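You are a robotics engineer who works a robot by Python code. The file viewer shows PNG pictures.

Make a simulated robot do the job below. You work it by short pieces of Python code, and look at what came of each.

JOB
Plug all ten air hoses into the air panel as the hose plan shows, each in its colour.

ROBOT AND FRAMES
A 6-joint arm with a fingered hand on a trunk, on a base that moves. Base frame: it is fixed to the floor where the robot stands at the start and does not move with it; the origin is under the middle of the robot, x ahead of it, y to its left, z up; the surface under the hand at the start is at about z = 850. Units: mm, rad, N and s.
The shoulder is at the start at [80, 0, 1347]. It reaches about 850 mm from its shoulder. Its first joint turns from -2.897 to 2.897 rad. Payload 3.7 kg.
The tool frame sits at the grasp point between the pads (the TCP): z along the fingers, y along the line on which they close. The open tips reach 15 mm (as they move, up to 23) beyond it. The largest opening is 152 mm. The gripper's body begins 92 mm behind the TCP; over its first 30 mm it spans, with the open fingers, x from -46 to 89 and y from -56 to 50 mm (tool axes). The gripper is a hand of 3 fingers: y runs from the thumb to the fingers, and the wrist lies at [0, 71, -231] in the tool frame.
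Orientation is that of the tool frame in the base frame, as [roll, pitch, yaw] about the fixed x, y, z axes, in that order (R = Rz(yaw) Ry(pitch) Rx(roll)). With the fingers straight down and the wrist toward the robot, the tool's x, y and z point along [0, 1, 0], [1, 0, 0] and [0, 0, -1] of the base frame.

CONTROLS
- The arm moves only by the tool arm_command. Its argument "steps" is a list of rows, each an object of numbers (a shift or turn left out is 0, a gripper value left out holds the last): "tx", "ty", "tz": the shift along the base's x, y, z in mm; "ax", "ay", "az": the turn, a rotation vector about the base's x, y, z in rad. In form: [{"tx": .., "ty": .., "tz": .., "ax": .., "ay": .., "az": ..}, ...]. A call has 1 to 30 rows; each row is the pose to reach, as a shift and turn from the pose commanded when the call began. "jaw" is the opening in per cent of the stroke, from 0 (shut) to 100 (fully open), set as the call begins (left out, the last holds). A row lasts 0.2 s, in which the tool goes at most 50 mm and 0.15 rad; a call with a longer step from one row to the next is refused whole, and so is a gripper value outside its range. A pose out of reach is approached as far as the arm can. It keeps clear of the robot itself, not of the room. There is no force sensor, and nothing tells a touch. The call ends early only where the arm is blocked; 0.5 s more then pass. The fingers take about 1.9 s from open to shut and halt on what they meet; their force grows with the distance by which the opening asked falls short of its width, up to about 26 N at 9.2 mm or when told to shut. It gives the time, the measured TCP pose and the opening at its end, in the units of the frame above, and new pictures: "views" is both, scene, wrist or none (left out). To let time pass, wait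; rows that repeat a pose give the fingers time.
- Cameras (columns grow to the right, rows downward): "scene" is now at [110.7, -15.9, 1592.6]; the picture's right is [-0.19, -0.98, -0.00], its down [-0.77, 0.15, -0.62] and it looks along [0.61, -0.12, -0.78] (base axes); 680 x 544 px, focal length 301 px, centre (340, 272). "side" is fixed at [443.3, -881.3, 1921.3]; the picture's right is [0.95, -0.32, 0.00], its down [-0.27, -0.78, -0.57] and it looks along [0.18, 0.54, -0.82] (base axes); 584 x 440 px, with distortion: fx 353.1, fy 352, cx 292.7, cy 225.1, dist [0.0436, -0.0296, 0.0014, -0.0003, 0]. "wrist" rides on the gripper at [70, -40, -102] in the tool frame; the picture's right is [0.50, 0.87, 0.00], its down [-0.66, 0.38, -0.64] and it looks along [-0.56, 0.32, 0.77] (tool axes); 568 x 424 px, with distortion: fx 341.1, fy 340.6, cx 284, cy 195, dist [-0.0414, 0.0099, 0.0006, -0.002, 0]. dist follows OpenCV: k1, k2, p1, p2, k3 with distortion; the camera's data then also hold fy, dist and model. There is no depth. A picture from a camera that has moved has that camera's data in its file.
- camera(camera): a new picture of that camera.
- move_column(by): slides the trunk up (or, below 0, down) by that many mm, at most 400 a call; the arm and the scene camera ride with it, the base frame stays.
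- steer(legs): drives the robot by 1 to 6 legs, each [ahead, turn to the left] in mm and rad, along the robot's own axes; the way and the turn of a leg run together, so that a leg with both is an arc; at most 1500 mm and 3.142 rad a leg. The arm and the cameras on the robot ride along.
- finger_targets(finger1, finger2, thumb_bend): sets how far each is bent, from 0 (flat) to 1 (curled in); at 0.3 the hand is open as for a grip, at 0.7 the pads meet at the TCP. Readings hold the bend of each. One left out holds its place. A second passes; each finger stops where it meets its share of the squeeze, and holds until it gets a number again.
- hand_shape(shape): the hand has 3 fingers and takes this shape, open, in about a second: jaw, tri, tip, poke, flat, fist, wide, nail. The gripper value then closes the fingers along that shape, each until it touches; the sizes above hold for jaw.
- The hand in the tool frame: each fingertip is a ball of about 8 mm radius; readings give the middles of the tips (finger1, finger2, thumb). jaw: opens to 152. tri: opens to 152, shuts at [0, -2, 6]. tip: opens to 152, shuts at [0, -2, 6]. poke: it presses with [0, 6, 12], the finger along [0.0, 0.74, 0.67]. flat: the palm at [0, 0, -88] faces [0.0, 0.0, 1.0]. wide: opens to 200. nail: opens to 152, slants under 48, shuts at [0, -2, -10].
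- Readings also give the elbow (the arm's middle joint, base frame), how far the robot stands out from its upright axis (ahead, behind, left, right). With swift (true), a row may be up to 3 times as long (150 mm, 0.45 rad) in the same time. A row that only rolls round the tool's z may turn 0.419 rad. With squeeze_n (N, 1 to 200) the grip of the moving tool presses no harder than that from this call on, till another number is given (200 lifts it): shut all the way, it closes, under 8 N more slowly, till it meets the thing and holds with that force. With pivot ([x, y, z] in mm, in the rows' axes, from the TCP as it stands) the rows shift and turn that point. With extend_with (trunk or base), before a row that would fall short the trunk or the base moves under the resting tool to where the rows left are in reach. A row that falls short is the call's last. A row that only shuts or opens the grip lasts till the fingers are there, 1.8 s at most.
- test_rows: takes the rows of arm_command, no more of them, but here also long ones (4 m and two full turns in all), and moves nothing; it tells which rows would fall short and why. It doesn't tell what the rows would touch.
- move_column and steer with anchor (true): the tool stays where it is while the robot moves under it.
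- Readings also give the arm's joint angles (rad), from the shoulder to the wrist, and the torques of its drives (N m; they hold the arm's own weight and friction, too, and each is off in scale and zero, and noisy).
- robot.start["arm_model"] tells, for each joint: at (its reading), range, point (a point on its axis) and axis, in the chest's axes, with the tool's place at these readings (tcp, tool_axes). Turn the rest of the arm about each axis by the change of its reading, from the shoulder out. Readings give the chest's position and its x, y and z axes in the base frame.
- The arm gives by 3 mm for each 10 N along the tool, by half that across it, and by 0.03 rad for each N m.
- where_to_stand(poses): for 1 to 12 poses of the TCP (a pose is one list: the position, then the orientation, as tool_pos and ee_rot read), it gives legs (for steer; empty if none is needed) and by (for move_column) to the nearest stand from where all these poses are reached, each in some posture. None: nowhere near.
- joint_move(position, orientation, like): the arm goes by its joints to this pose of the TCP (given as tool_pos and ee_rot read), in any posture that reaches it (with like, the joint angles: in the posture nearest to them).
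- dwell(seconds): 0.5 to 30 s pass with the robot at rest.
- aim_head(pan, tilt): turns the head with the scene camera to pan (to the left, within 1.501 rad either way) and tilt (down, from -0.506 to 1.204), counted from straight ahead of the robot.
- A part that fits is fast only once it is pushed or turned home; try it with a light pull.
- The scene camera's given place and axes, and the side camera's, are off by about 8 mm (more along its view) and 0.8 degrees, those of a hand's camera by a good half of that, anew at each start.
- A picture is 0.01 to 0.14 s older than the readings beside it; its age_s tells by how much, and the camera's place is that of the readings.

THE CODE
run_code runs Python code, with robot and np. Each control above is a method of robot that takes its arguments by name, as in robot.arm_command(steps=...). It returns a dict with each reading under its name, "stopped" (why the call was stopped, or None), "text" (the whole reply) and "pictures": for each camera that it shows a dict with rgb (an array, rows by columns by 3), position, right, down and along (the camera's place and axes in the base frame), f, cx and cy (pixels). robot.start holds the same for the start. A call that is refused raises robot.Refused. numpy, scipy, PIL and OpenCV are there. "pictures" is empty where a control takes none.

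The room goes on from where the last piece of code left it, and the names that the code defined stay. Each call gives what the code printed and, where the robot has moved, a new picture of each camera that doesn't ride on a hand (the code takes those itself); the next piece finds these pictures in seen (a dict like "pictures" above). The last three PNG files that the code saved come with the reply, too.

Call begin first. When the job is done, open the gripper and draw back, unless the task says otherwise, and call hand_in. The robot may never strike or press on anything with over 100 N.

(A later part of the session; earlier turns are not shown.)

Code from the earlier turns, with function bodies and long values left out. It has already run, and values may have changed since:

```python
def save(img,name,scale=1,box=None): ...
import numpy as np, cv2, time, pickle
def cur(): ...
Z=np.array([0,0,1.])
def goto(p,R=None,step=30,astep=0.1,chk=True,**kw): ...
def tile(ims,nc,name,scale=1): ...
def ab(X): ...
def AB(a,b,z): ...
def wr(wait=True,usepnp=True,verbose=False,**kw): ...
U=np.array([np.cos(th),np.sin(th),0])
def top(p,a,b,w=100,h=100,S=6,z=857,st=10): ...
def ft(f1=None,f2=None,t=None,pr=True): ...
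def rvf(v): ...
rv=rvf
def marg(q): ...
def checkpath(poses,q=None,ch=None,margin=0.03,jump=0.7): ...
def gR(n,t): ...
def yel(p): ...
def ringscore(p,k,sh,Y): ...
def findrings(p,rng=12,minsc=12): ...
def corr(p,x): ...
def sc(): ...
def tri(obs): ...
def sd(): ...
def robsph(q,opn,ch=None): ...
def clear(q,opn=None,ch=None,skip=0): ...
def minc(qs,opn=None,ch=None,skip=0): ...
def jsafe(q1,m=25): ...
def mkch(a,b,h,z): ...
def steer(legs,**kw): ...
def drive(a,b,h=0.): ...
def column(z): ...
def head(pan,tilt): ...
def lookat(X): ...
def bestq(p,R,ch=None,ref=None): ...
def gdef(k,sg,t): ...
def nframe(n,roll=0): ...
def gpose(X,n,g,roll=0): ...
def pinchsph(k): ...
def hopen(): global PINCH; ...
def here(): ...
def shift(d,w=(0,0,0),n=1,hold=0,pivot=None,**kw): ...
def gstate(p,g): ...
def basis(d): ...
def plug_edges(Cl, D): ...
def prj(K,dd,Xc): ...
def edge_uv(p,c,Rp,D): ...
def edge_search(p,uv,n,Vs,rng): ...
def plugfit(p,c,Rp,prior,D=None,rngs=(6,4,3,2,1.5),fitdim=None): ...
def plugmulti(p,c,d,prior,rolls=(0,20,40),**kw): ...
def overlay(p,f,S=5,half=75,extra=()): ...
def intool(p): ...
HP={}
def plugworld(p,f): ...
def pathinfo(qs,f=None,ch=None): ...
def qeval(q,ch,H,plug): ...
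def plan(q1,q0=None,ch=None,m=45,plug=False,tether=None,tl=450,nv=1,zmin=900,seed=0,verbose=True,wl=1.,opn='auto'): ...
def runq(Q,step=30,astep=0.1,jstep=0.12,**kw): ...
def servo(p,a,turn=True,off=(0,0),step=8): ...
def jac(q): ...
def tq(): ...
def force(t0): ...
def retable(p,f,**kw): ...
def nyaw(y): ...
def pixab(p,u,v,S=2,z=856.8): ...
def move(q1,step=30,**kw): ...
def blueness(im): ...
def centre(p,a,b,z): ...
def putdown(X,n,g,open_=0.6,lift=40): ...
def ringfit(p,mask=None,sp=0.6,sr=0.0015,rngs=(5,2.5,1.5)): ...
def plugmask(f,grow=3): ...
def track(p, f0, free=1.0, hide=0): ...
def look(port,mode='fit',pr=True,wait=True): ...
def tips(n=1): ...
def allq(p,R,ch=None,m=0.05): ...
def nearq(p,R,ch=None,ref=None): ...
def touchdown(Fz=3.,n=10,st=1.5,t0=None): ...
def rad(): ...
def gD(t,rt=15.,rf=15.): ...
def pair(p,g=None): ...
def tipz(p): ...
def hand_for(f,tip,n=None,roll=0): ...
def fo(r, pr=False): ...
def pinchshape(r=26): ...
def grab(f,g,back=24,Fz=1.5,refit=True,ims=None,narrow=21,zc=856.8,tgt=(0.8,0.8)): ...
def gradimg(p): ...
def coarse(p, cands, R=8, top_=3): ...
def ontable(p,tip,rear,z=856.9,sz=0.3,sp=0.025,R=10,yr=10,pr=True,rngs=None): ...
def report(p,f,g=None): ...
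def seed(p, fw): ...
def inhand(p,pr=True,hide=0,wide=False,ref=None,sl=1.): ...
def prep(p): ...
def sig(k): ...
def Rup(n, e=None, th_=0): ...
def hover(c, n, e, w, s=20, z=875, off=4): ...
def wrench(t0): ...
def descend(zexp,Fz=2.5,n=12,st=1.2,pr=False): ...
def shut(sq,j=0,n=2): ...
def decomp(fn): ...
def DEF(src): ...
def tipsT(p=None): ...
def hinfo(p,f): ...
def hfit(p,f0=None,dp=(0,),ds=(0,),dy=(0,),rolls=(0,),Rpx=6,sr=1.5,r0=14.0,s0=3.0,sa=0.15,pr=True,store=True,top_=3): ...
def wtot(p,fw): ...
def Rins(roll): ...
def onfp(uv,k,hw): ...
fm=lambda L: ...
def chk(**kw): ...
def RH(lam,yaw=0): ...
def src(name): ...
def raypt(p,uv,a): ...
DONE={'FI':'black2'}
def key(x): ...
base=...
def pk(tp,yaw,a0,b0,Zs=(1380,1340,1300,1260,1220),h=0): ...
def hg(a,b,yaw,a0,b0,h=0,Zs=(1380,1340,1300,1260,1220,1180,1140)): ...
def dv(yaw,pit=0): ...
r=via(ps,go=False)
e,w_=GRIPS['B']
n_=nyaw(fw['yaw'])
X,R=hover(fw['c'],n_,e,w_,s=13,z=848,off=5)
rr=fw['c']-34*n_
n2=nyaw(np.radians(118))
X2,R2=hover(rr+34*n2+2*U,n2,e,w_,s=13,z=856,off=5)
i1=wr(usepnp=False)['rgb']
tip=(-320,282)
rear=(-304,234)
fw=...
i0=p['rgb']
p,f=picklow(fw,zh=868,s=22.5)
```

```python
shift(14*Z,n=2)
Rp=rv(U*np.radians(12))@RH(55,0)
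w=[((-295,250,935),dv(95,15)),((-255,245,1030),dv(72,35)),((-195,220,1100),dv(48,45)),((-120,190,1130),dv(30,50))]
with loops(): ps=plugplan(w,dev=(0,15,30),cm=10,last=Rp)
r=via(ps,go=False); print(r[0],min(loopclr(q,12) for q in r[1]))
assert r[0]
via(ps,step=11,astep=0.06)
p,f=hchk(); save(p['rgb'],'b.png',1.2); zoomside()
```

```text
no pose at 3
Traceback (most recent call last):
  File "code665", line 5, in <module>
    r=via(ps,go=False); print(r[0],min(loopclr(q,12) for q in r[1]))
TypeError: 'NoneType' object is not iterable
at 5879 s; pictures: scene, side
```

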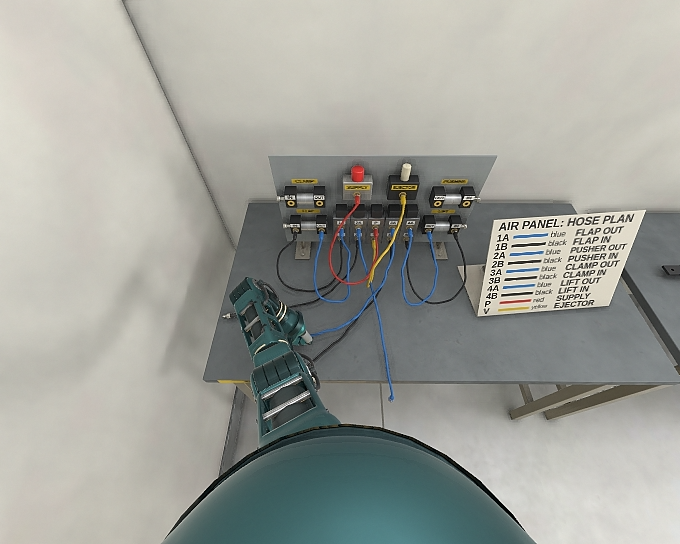

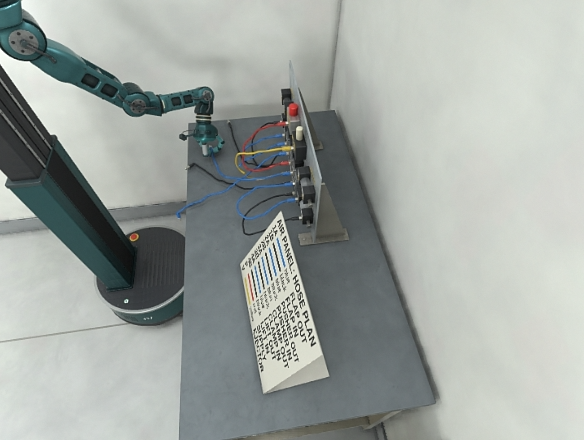

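```python
for X,ro,lam in [((-120,190,1130),12,55),((-115,200,1130),12,60),((-110,205,1125),18,58),((-115,205,1130),5,62)]:
    q=bestq(AB(*X),rv(U*np.radians(ro))@RH(lam,0)); print(X,ro,lam,None if q is None else (round(qm(q),2),loopclr(q,12)))
Rp=rv(U*np.radians(12))@RH(60,0)
w=[((-295,250,935),dv(95,15)),((-255,250,1030),dv(72,35)),((-195,230,1100),dv(48,45)),((-115,205,1130),dv(30,50))]
with loops(): ps=plugplan(w,dev=(0,15,30),cm=10,last=Rp)
r=via(ps,go=False); print(r[0],min(loopclr(q,12) for q in r[1]))
assert r[0]
via(ps,step=11,astep=0.06)
p,f=hchk(); save(p['rgb'],'b.png',1.2); zoomside()
```

```text
(-120, 190, 1130) 12 55 (np.float64(0.07), (51, 'red2'))
(-115, 200, 1130) 12 60 (np.float64(0.18), (60, 'red2'))
(-110, 205, 1125) 18 58 (np.float64(0.2), (59, 'red2'))
(-115, 205, 1130) 5 62 (np.float64(0.2), (69, 'red2'))
[-295.  250.  935.] dev 0 q [-0.33  0.23  1.59 -0.27 -1.87 -0.93] qm 0.14 z-axis [ 0.26  0.38 -0.89]
[-255.  250. 1030.] dev 15 q [-0.31  0.12  1.96 -0.2  -1.8  -0.62] qm 0.21 z-axis [ 0.64  0.42 -0.64]
[-195.  230. 1100.] dev 15 q [-0.18  0.17  2.    0.06 -1.69 -0.24] qm 0.32 z-axis [ 0.85  0.37 -0.38]
[-115.  205. 1130.] dev 0 q [-0.16  0.46  1.74  0.14 -1.82  0.26] qm 0.19 z-axis [ 0.87  0.1  -0.49]
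True (33, 'lowL')
hand: pivot 5.0 side 6.5 s 30.2 out 2.4 offw 5.5 | tips s [24.3 28.2 38.1] r [13.5  8.4 12.4] score 0.61 n 37 [0.94, 0.73, 0.32, 0.19]
at 5888 s; pictures: scene, side, b.png, z.png
```

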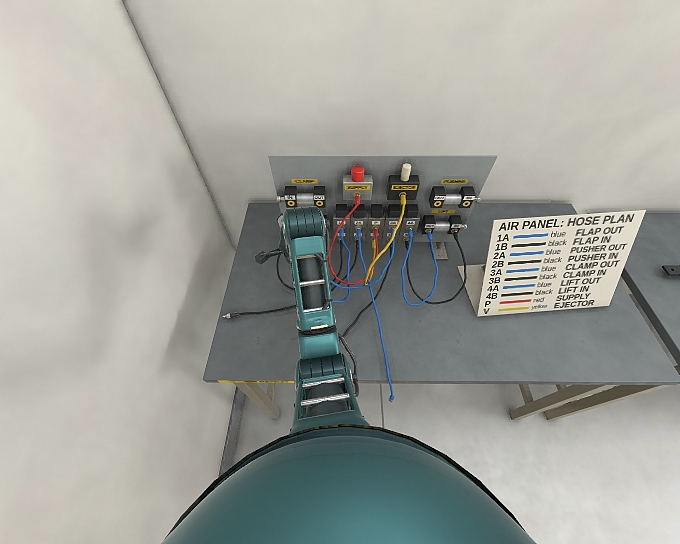

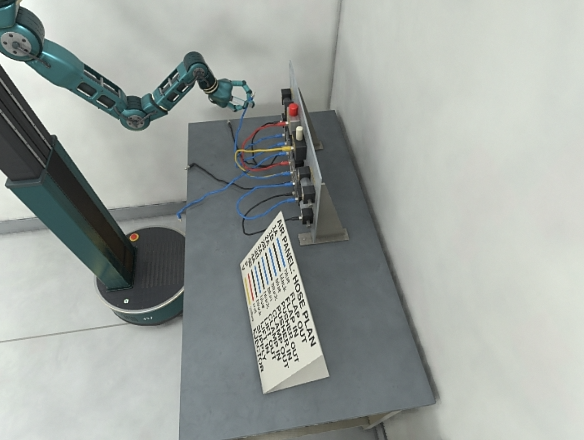

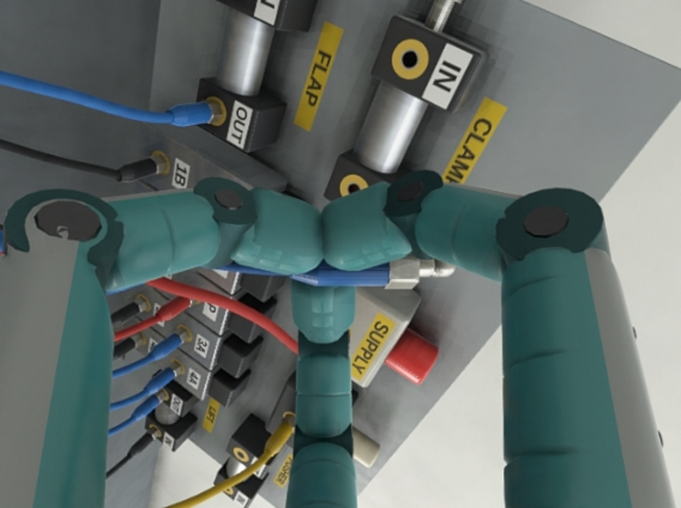

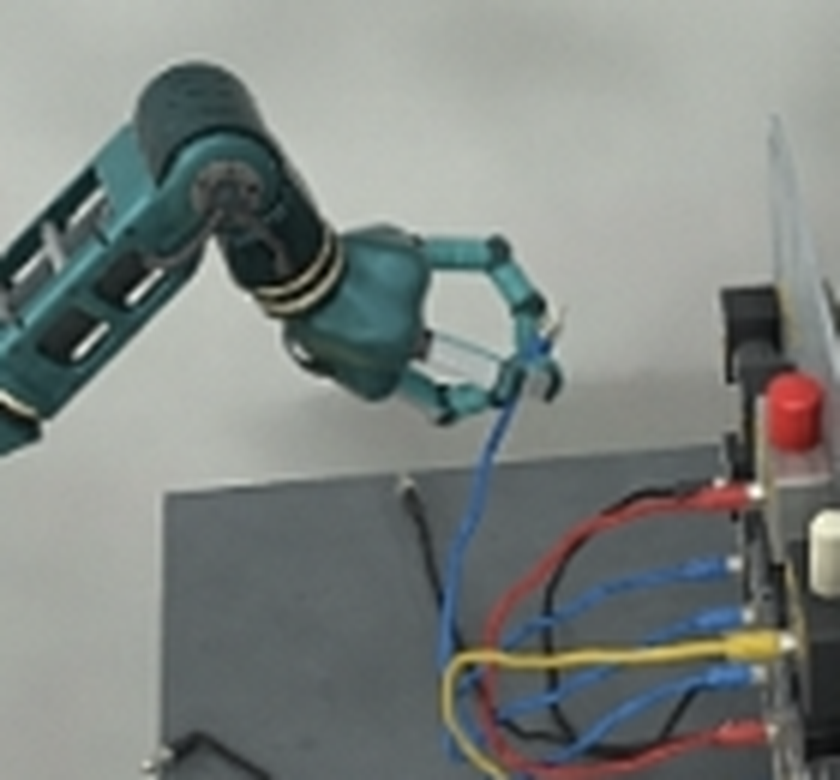

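```python
goto(AB(-105,180,1110),rv(U*np.radians(12))@RH(57,0),step=10,astep=0.05,hold=1)
p,f=topinch(t=0.42); HP['f']=f; save(p['rgb'],'b.png',1.2)
o=beststand('CO',(0,10,18),lam0s=(42,))
```

```text
opening 7.8 [[6.7, 4.2, -11.1], [-14.8, 9.0, -9.4], [0.0, -7.9, -13.1]]
{'thumb_bend': 0.42} bend [0.75, 0.71, 0.38] tips [[7.6, 5.3, -10.6], [-14.8, 9.0, -9.4], [-0.5, -53.3, 2.3]] open 44.5
pinch: phi 4.6 side 8.2 s 24.2 out 0.2 ox 0.6 gap 22.7 score 0.72
[(0.23, -750, 18, 42), (0.21, -750, 10, 42), (0.21, -750, 0, 42), (0.19, -740, 18, 42), (0.19, -760, 18, 42), (0.18, -740, 10, 42), (0.18, -760, 10, 42), (0.17, -740, 0, 42)]
at 5892 s; pictures: scene, side, b.png
```

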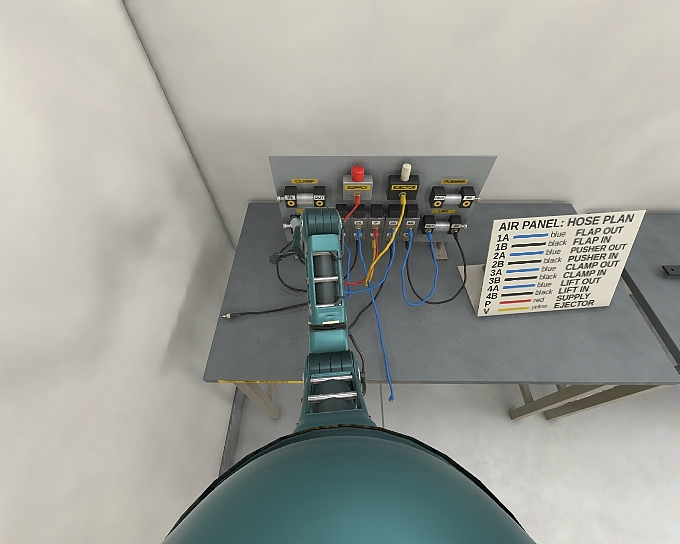

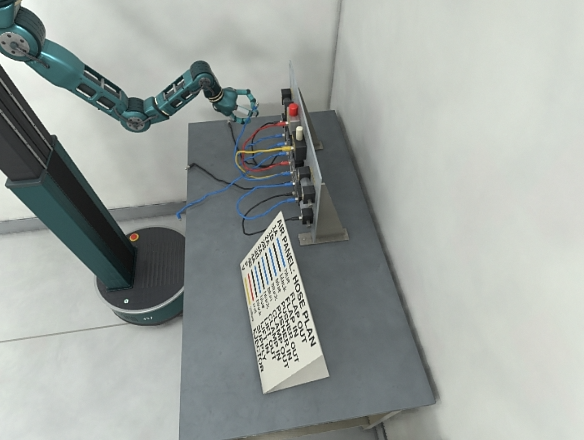

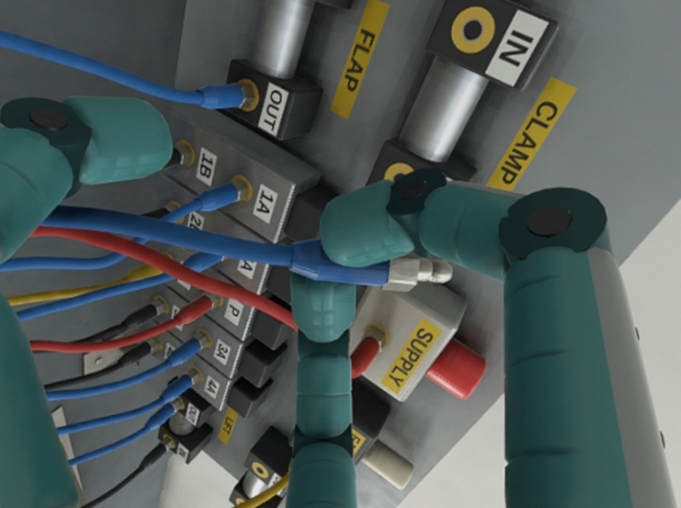

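```python
ft(t=0.33,pr=False); toa(-750,True)
ok=insert('CO',3,pinch=False); print(ok)
```

```text
pinch: phi 4.6 side 8.0 s 24.3 out 0.3 ox 0.6 gap 22.7 score 0.66
ent yaw -8.0 handa -4.5 plugs (np.float64(36.4), 'SU', 'f1.2') qm 0.26 {}
fin yaw -2.0 handa -11.6 plugs (np.float64(27.2), 'FO', 'f2.0') qm 0.45 {}
  ball [-9.3  1.4 -0. ] yaw 0.3 pitch 37.5 phi 4.0 score 0.65 rings 213
  ball [-4.5  0.2 -0.6] yaw 0.4 pitch 37.1 phi 4.4 score 0.70 rings 243
  feed [-1.1 -0.5 -0.7] F [-0.  -0.   0.1] phi 5.1 sd 7.8
  feed [ 0.2 -1.1  0.1] F [ 0.1 -0.4  0.7] phi 5.2 sd 6.2
  feed [ 1.4 -2.2 -0.4] F [ 0.1 -0.4  0.7] phi 5.7 sd 4.6
  feed [ 1.7 -2.2 -0.3] F [ 2.4 -0.2  2. ] phi 3.7 sd 4.3
  feed [ 1.9 -2.6 -0.4] F [ 3.5 -0.7  3.1] phi 3.1 sd 4.6
in True
  arc [-26.   -0.3 -20.8] |33.3| th 42 F [ 4.  -0.4  4.4] Fa 5.9 Fp 0.7 gap 22.7
  arc [-27.7  -1.  -18.8] |33.5| th 38 F [ 4.1 -0.5  4.9] Fa 6.2 Fp 1.5 gap 22.7
  arc [-29.   -0.8 -17.1] |33.7| th 35 F [ 3.4 -0.3  4.7] Fa 5.5 Fp 2.0 gap 22.7
  arc [-30.3  -1.  -14.7] |33.7| th 30 F [ 3.4 -0.3  3.9] Fa 4.9 Fp 1.7 gap 22.7
  arc [-31.3  -1.1 -12.7] |33.7| th 27 F [ 3.5 -0.1  4.3] Fa 5.1 Fp 2.3 gap 22.7
  arc [-32.4  -1.4 -10.3] |34.0| th 22 F [ 3.2 -0.5  4. ] Fa 4.5 Fp 2.6 gap 23.7
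  arc [-33.1  -1.4  -7.7] |34.0| th 18 F [ 3.3 -0.2  3.8] Fa 4.3 Fp 2.6 gap 23.7
  arc [-32.3  -1.7  -5.2] |32.8| th 14 F [ 2.8 -0.3  3.9] Fa 3.7 Fp 3.1 gap 23.5
  arc [-32.   -2.   -2.1] |32.1| th 10 F [ 3.6 -0.2  4.1] Fa 4.2 Fp 3.5 gap 23.1
  arc [-30.7  -2.9  -0.3] |30.9| th 8 F [ 5.7 -0.1  3.9] Fa 6.1 Fp 3.3 gap 24.6
pinch [-30.1  -2.5  -2.5] dep 8.3 F [6.9 0.  3.4] gap 25.3
True
at 5924 s; pictures: scene, side, a.png, c.png, d.png
```

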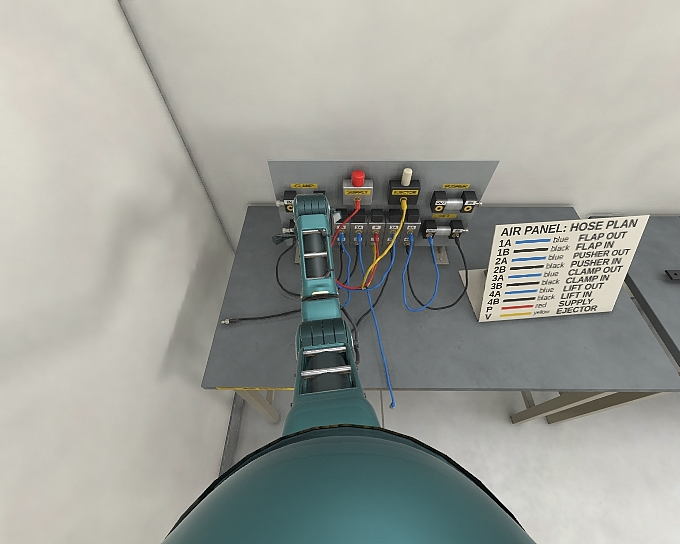

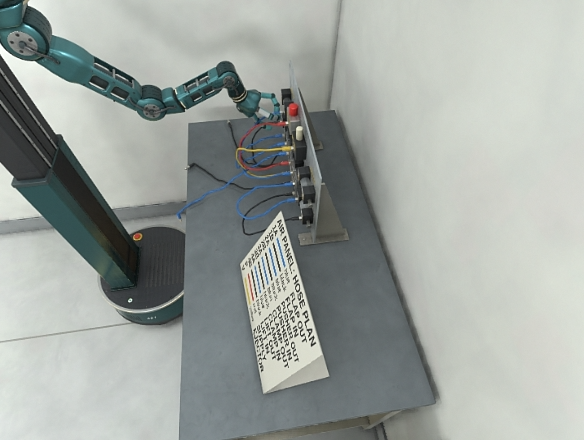

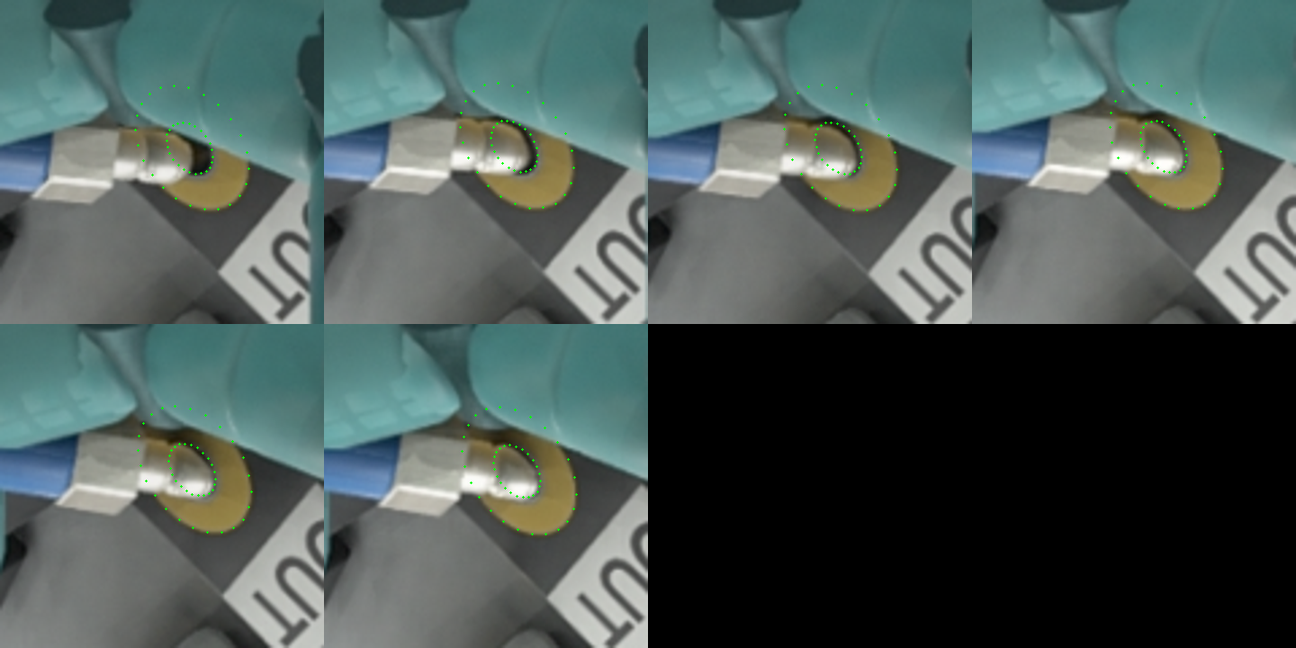

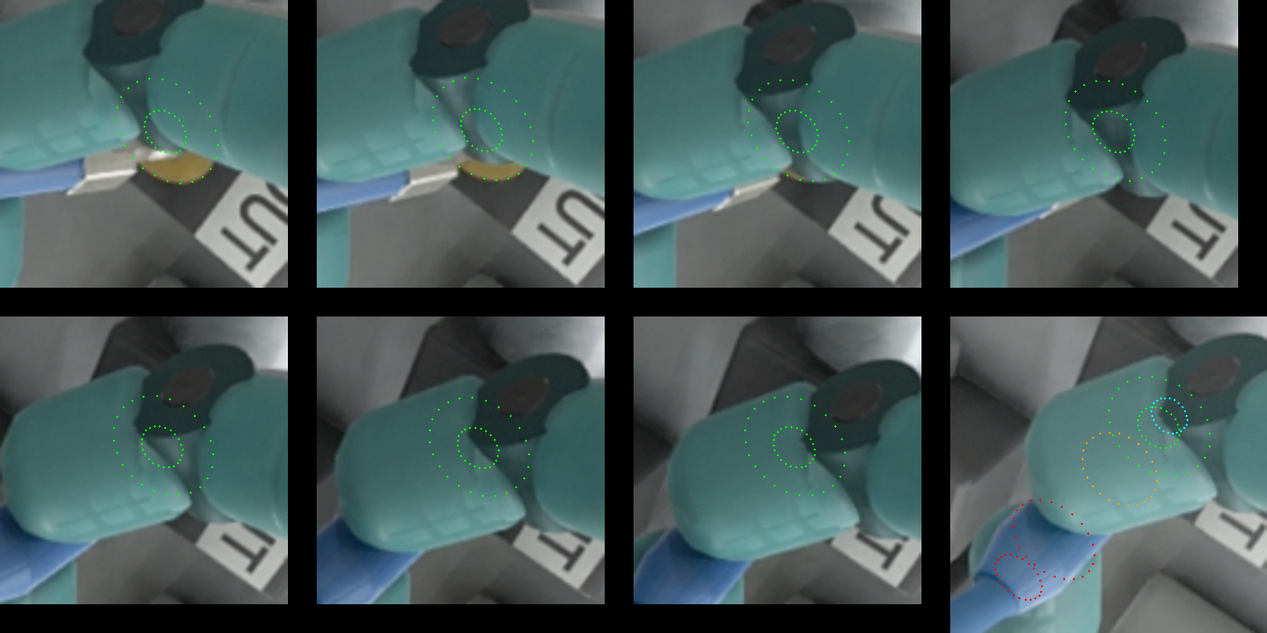

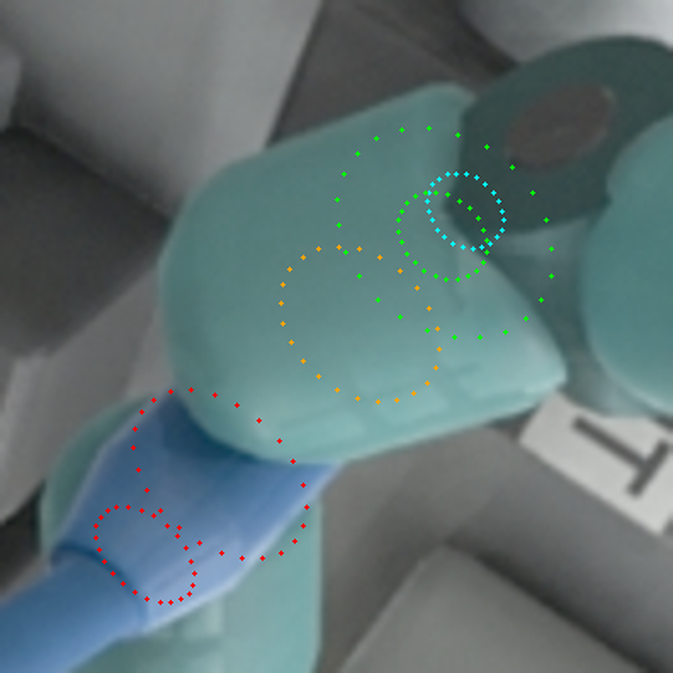

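```python
print(HP['E']['port'], ab(cur()[0]))
finish((-0.8,-1.4)); zoomside()
```

```text
CO [ -23.593  166.049 1092.9  ]
pinch [-30.1  -2.5  -2.5] dep 8.3 F [7.  0.  3.3] gap 25.3
pinch [-27.9  -1.   -1.5] dep 10.5 F [5.6 1.  3.2] gap 22.6
pinch [-26.9  -0.9  -1.3] dep 11.5 F [6.4 1.  3.7] gap 22.6
pinch [-26.7  -0.7  -1.4] dep 11.8 F [8.3 0.5 4. ] gap 23.3
pinch [-25.4  -1.4  -1.2] dep 13.0 F [10.   0.2  4. ] gap 22.8
pinch [-24.   -1.2  -1.1] dep 14.5 F [11.9  1.3  4.2] gap 22.8
pinch [-22.7  -1.5  -2.1] dep 15.8 F [13.9  1.6  3.8] gap 23.8
pinch [-22.   -1.1  -1.5] dep 16.4 F [15.5  1.9  5. ] gap 22.6
pinch [-21.   -1.3  -1.7] dep 17.4 F [18.1  2.4  5.3] gap 22.6
pinch [-17.2  -1.9  -1.5] dep 21.2 F [16.1  1.5  5.9] gap 24.8
  click
pinch [-16.5  -1.5  -1.7] dep 21.9 F [17.9  2.2  7.4] gap 23.7
handa -1.2
click 8
CO depth 11.5 yaw -5.8 pitch -3.5 score 0.51 n 70
at 5943 s; pictures: scene, side, b.png, a.png, z.png
```

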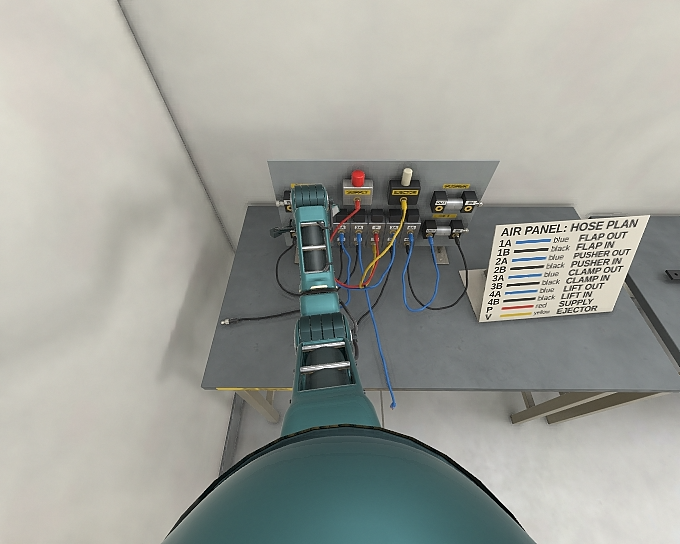

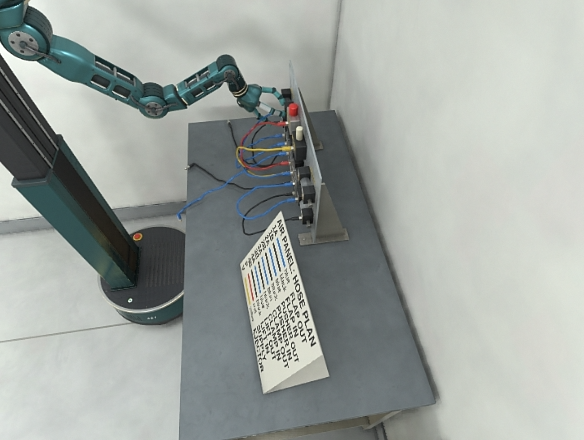

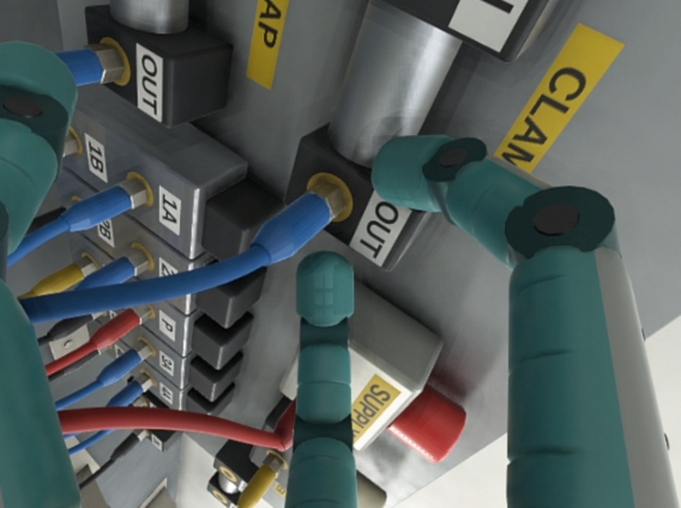

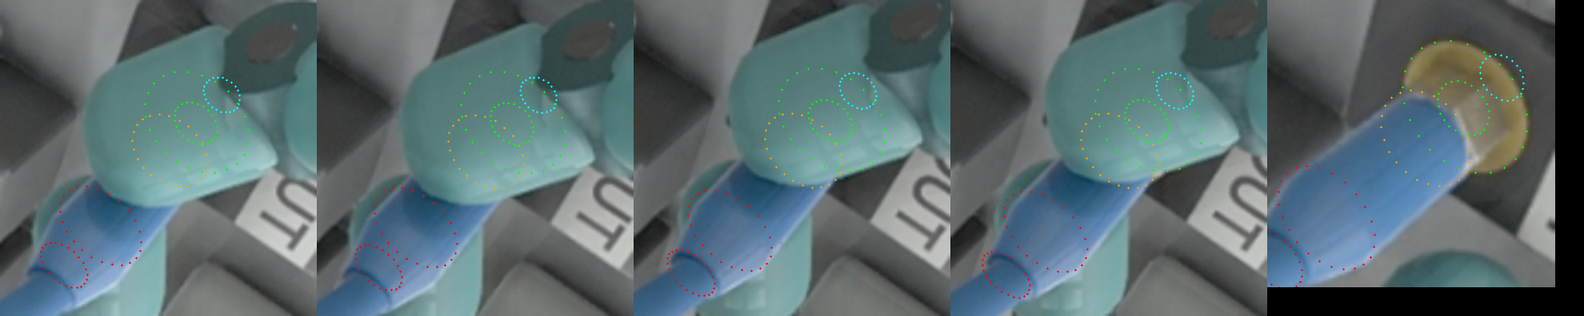

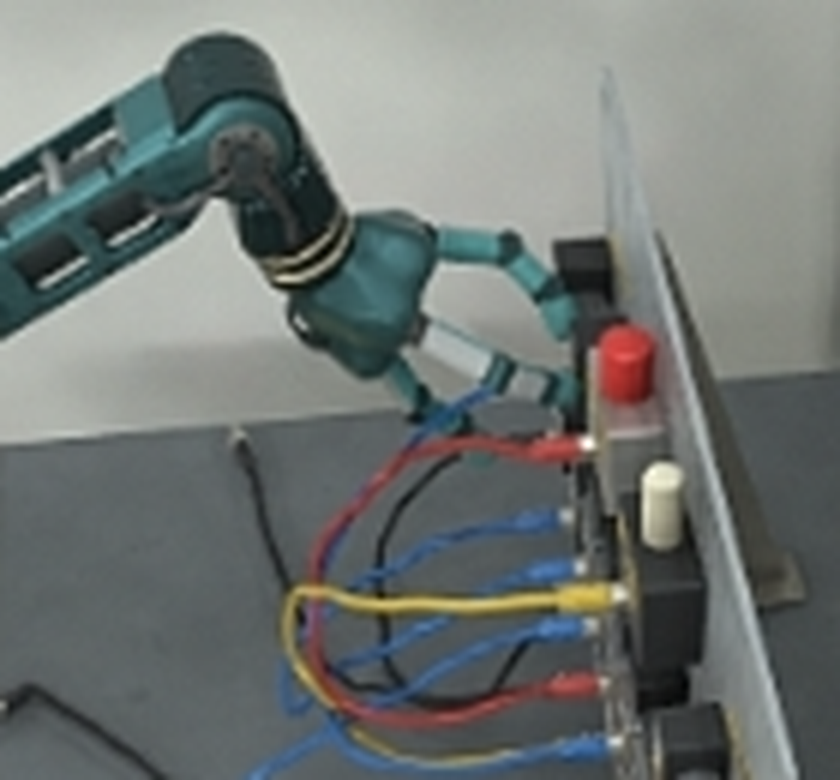

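```python
DONE['CO']=1
for n in ['backout','steeplook','zoomside','loops','finish','letgo']:
    try: print(src(n))
    except Exception as e: print(n,e)
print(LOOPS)
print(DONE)
```

```text
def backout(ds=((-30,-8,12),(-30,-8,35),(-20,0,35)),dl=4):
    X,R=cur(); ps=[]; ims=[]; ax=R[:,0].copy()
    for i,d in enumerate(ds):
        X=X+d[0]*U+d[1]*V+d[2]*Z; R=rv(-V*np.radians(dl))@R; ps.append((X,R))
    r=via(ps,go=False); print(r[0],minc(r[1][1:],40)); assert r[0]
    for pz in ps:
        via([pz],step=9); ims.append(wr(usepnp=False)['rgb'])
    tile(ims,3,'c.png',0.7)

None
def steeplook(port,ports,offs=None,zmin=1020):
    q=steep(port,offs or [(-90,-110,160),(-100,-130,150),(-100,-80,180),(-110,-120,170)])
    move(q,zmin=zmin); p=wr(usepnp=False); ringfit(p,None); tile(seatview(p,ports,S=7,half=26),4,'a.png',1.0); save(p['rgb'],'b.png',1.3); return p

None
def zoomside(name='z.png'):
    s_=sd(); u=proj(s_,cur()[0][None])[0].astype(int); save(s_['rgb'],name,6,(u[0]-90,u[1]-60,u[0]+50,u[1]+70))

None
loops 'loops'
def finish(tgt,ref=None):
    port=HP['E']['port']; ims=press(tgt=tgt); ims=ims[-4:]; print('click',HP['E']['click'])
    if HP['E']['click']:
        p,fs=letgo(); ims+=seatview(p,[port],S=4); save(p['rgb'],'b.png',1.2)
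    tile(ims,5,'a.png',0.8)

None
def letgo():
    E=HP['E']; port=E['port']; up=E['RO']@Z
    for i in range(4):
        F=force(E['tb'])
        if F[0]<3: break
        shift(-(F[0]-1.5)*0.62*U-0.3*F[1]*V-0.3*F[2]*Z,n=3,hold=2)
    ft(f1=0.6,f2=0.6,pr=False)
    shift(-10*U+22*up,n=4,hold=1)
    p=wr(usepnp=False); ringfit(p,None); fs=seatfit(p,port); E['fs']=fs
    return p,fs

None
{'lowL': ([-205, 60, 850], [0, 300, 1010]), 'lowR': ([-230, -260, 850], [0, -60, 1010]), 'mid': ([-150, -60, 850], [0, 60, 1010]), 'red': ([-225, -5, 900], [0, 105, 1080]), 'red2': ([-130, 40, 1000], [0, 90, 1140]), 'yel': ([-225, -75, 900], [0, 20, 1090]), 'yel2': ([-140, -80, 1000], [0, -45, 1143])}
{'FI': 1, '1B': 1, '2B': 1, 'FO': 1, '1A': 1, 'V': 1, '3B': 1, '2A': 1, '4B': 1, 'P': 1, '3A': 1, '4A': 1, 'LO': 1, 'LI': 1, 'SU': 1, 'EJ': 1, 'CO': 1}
at 5943 s; pictures: none, as the robot has not moved
```

```python
backout(ds=((-20,12,8),(-25,15,30),(-20,5,35)))
zoomside()
print(ab(cur()[0]))
```

```text
True (np.float64(14.338614820315062), 'panel')
[ -83.362  200.906 1186.8  ]
at 5948 s; pictures: scene, side, c.png, z.png
```

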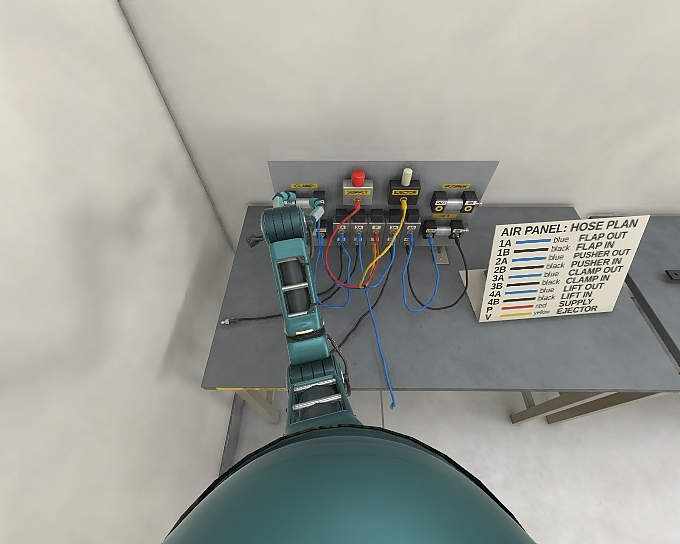

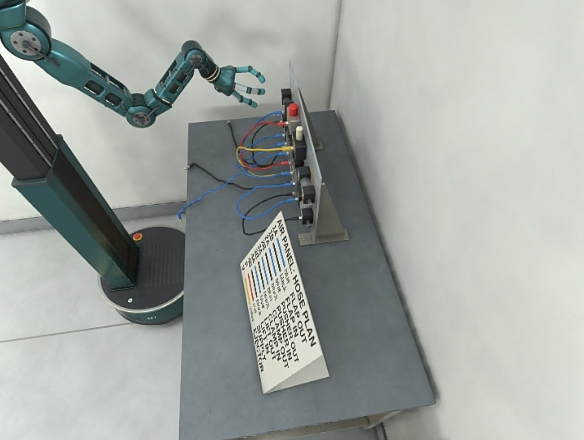

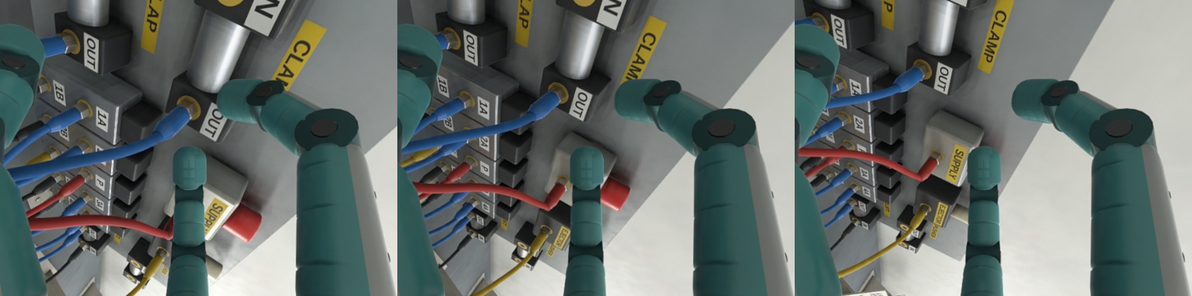

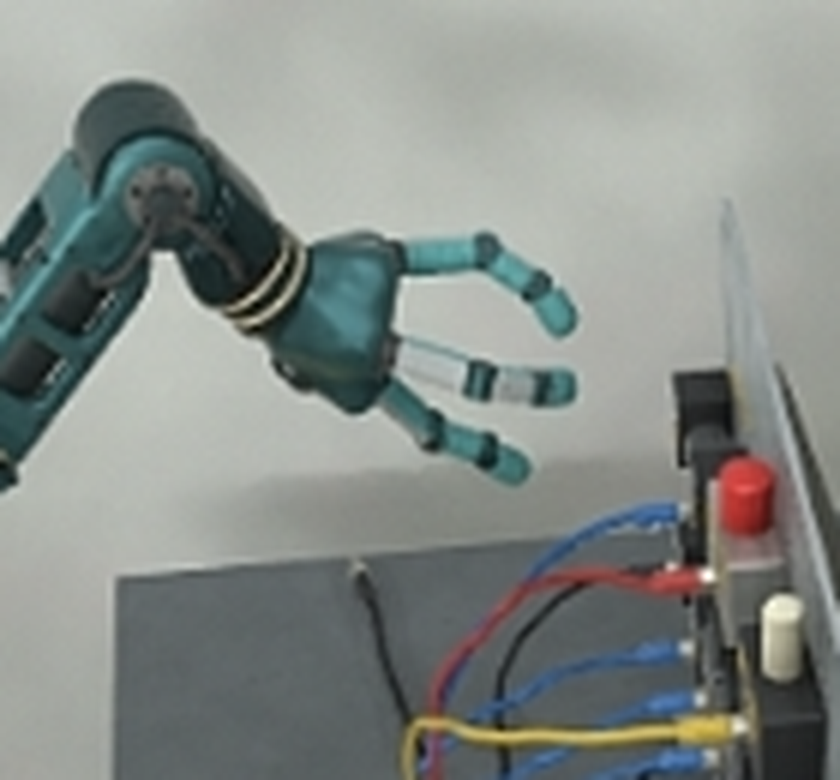

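```python
shape('nail',24)
LOOPS['bluL']=([-215,0,930],[0,180,1060]); LOOPS['bluL2']=([-130,120,1000],[0,180,1112])
print(src('steep'))
with loops():
    p=steeplook('CO',['CO','FO','1A'],offs=[(-80,100,150),(-80,60,160),(-80,0,170),(-70,120,120)],zmin=1120)
```

```text
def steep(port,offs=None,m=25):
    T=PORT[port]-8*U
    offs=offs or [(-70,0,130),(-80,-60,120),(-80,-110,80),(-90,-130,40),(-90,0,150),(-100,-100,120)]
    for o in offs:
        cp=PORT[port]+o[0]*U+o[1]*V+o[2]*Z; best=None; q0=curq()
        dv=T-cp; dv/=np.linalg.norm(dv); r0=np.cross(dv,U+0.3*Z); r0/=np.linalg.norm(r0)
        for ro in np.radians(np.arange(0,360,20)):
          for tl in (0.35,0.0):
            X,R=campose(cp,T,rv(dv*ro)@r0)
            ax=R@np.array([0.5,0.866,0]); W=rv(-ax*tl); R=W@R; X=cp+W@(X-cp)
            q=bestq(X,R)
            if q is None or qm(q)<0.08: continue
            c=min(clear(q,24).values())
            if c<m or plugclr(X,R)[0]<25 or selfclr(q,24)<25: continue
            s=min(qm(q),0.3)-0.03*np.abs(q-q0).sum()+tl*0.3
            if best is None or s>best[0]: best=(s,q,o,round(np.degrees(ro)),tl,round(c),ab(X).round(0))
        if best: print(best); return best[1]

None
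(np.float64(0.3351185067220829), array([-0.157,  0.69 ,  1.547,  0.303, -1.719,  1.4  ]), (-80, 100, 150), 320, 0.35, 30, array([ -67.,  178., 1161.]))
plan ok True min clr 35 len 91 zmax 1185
at 5957 s; pictures: scene, side, a.png, b.png
```

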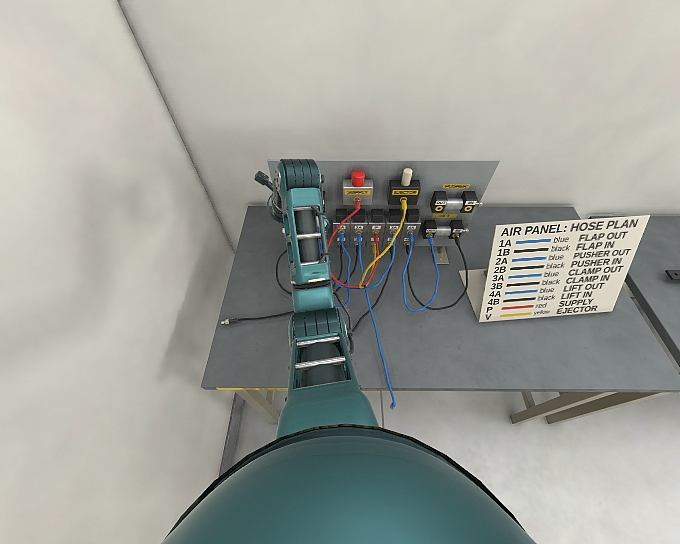

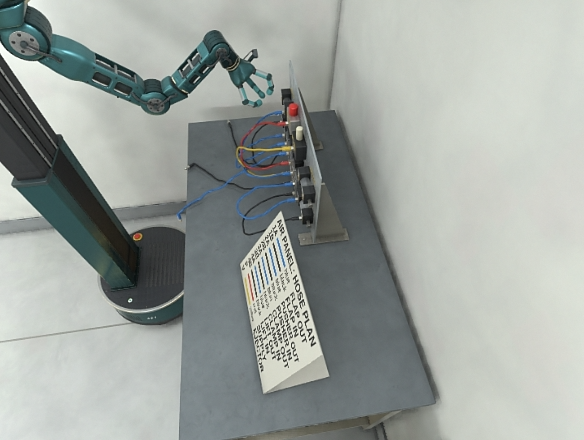

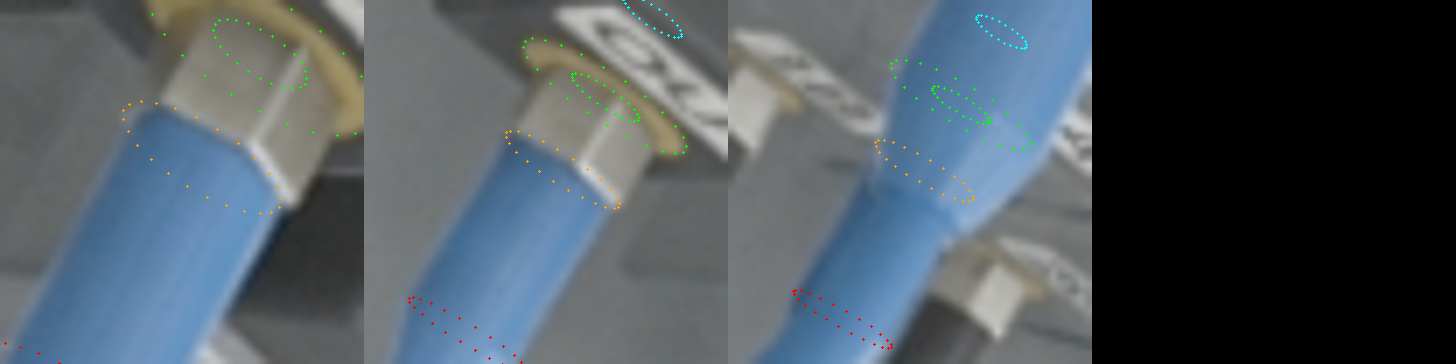

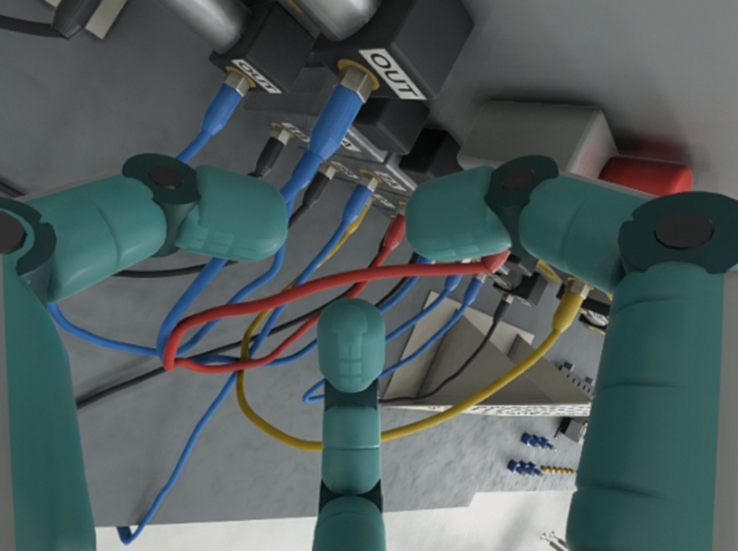

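```python
for n in ['survey','park','picksearch','pk','gohover','prepick','dopick','hosestand','hoseat','hosegrab','hosepath','hosedrop']:
    try: print(src(n))
    except Exception as e: print(n,e)
```

```text
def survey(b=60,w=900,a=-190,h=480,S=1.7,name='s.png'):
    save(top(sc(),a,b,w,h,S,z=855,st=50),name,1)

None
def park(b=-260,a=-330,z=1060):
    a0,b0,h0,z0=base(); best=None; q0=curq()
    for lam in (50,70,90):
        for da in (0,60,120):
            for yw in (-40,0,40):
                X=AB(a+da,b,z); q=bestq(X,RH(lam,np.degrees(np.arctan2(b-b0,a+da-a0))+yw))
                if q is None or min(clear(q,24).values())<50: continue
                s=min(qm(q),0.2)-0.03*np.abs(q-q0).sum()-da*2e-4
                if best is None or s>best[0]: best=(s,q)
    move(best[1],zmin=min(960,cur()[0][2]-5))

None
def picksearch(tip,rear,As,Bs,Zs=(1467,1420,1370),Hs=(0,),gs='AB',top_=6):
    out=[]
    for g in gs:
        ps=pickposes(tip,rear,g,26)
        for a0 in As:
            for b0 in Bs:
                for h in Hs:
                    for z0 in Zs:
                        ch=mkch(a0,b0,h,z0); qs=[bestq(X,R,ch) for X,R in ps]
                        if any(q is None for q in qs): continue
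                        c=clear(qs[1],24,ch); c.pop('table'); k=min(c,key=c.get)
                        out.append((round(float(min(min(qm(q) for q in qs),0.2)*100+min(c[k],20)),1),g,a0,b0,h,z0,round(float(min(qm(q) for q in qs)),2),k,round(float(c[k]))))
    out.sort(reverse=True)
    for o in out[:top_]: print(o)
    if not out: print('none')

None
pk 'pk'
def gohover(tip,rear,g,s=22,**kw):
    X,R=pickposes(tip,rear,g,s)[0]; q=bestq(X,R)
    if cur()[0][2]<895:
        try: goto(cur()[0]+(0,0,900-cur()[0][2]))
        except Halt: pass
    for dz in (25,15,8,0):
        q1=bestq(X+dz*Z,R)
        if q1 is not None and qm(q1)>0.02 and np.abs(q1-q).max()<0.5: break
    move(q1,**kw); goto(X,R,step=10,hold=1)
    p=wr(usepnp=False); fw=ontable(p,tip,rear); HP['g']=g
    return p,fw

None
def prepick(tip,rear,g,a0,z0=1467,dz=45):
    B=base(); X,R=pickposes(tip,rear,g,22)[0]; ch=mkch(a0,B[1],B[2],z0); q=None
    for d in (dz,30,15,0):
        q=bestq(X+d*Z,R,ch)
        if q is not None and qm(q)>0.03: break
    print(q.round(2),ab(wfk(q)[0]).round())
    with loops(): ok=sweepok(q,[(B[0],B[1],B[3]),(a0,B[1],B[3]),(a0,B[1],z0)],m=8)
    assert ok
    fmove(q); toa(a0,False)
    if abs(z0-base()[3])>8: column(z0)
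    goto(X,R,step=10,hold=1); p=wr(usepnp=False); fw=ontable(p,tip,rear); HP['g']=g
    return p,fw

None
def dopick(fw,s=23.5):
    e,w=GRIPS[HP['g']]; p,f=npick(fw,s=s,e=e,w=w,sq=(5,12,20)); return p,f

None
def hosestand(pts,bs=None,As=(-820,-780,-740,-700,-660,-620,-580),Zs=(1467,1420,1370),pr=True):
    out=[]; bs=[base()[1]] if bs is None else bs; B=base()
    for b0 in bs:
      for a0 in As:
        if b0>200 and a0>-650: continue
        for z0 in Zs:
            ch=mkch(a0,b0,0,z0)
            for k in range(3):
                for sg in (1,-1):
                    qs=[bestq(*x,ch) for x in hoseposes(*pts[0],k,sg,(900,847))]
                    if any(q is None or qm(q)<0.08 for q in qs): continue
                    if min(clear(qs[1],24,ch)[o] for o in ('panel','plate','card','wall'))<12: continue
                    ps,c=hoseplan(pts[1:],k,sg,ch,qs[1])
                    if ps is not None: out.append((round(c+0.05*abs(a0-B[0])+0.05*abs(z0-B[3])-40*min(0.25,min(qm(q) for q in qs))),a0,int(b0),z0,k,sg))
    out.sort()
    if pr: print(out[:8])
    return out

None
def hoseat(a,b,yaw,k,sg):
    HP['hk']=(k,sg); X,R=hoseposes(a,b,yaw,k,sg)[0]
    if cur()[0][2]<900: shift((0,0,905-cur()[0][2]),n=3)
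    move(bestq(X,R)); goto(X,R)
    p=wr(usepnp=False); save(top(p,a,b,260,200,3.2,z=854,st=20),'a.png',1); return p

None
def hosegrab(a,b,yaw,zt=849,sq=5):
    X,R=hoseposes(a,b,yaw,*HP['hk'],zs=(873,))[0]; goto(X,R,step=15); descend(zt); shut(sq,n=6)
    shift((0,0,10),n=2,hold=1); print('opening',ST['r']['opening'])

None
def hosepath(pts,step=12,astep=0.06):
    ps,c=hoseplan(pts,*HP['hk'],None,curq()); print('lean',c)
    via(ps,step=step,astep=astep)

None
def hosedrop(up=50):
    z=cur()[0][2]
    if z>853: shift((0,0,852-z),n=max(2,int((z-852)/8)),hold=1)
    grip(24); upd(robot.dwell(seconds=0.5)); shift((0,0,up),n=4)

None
at 5957 s; pictures: none, as the robot has not moved
```

```python
with loops(): park(b=-260,a=-400,z=1200)
survey(b=130,w=800,a=-230,h=520,S=1.9)
print(base())
```

```text
plan ok True min clr 35 len 557 zmax 1196 
(np.float64(-748.9757994194302), np.float64(99.9872215872739), np.float64(0.007283262664243839), np.float64(1466.7))
at 5961 s; pictures: scene, side, s.png
```

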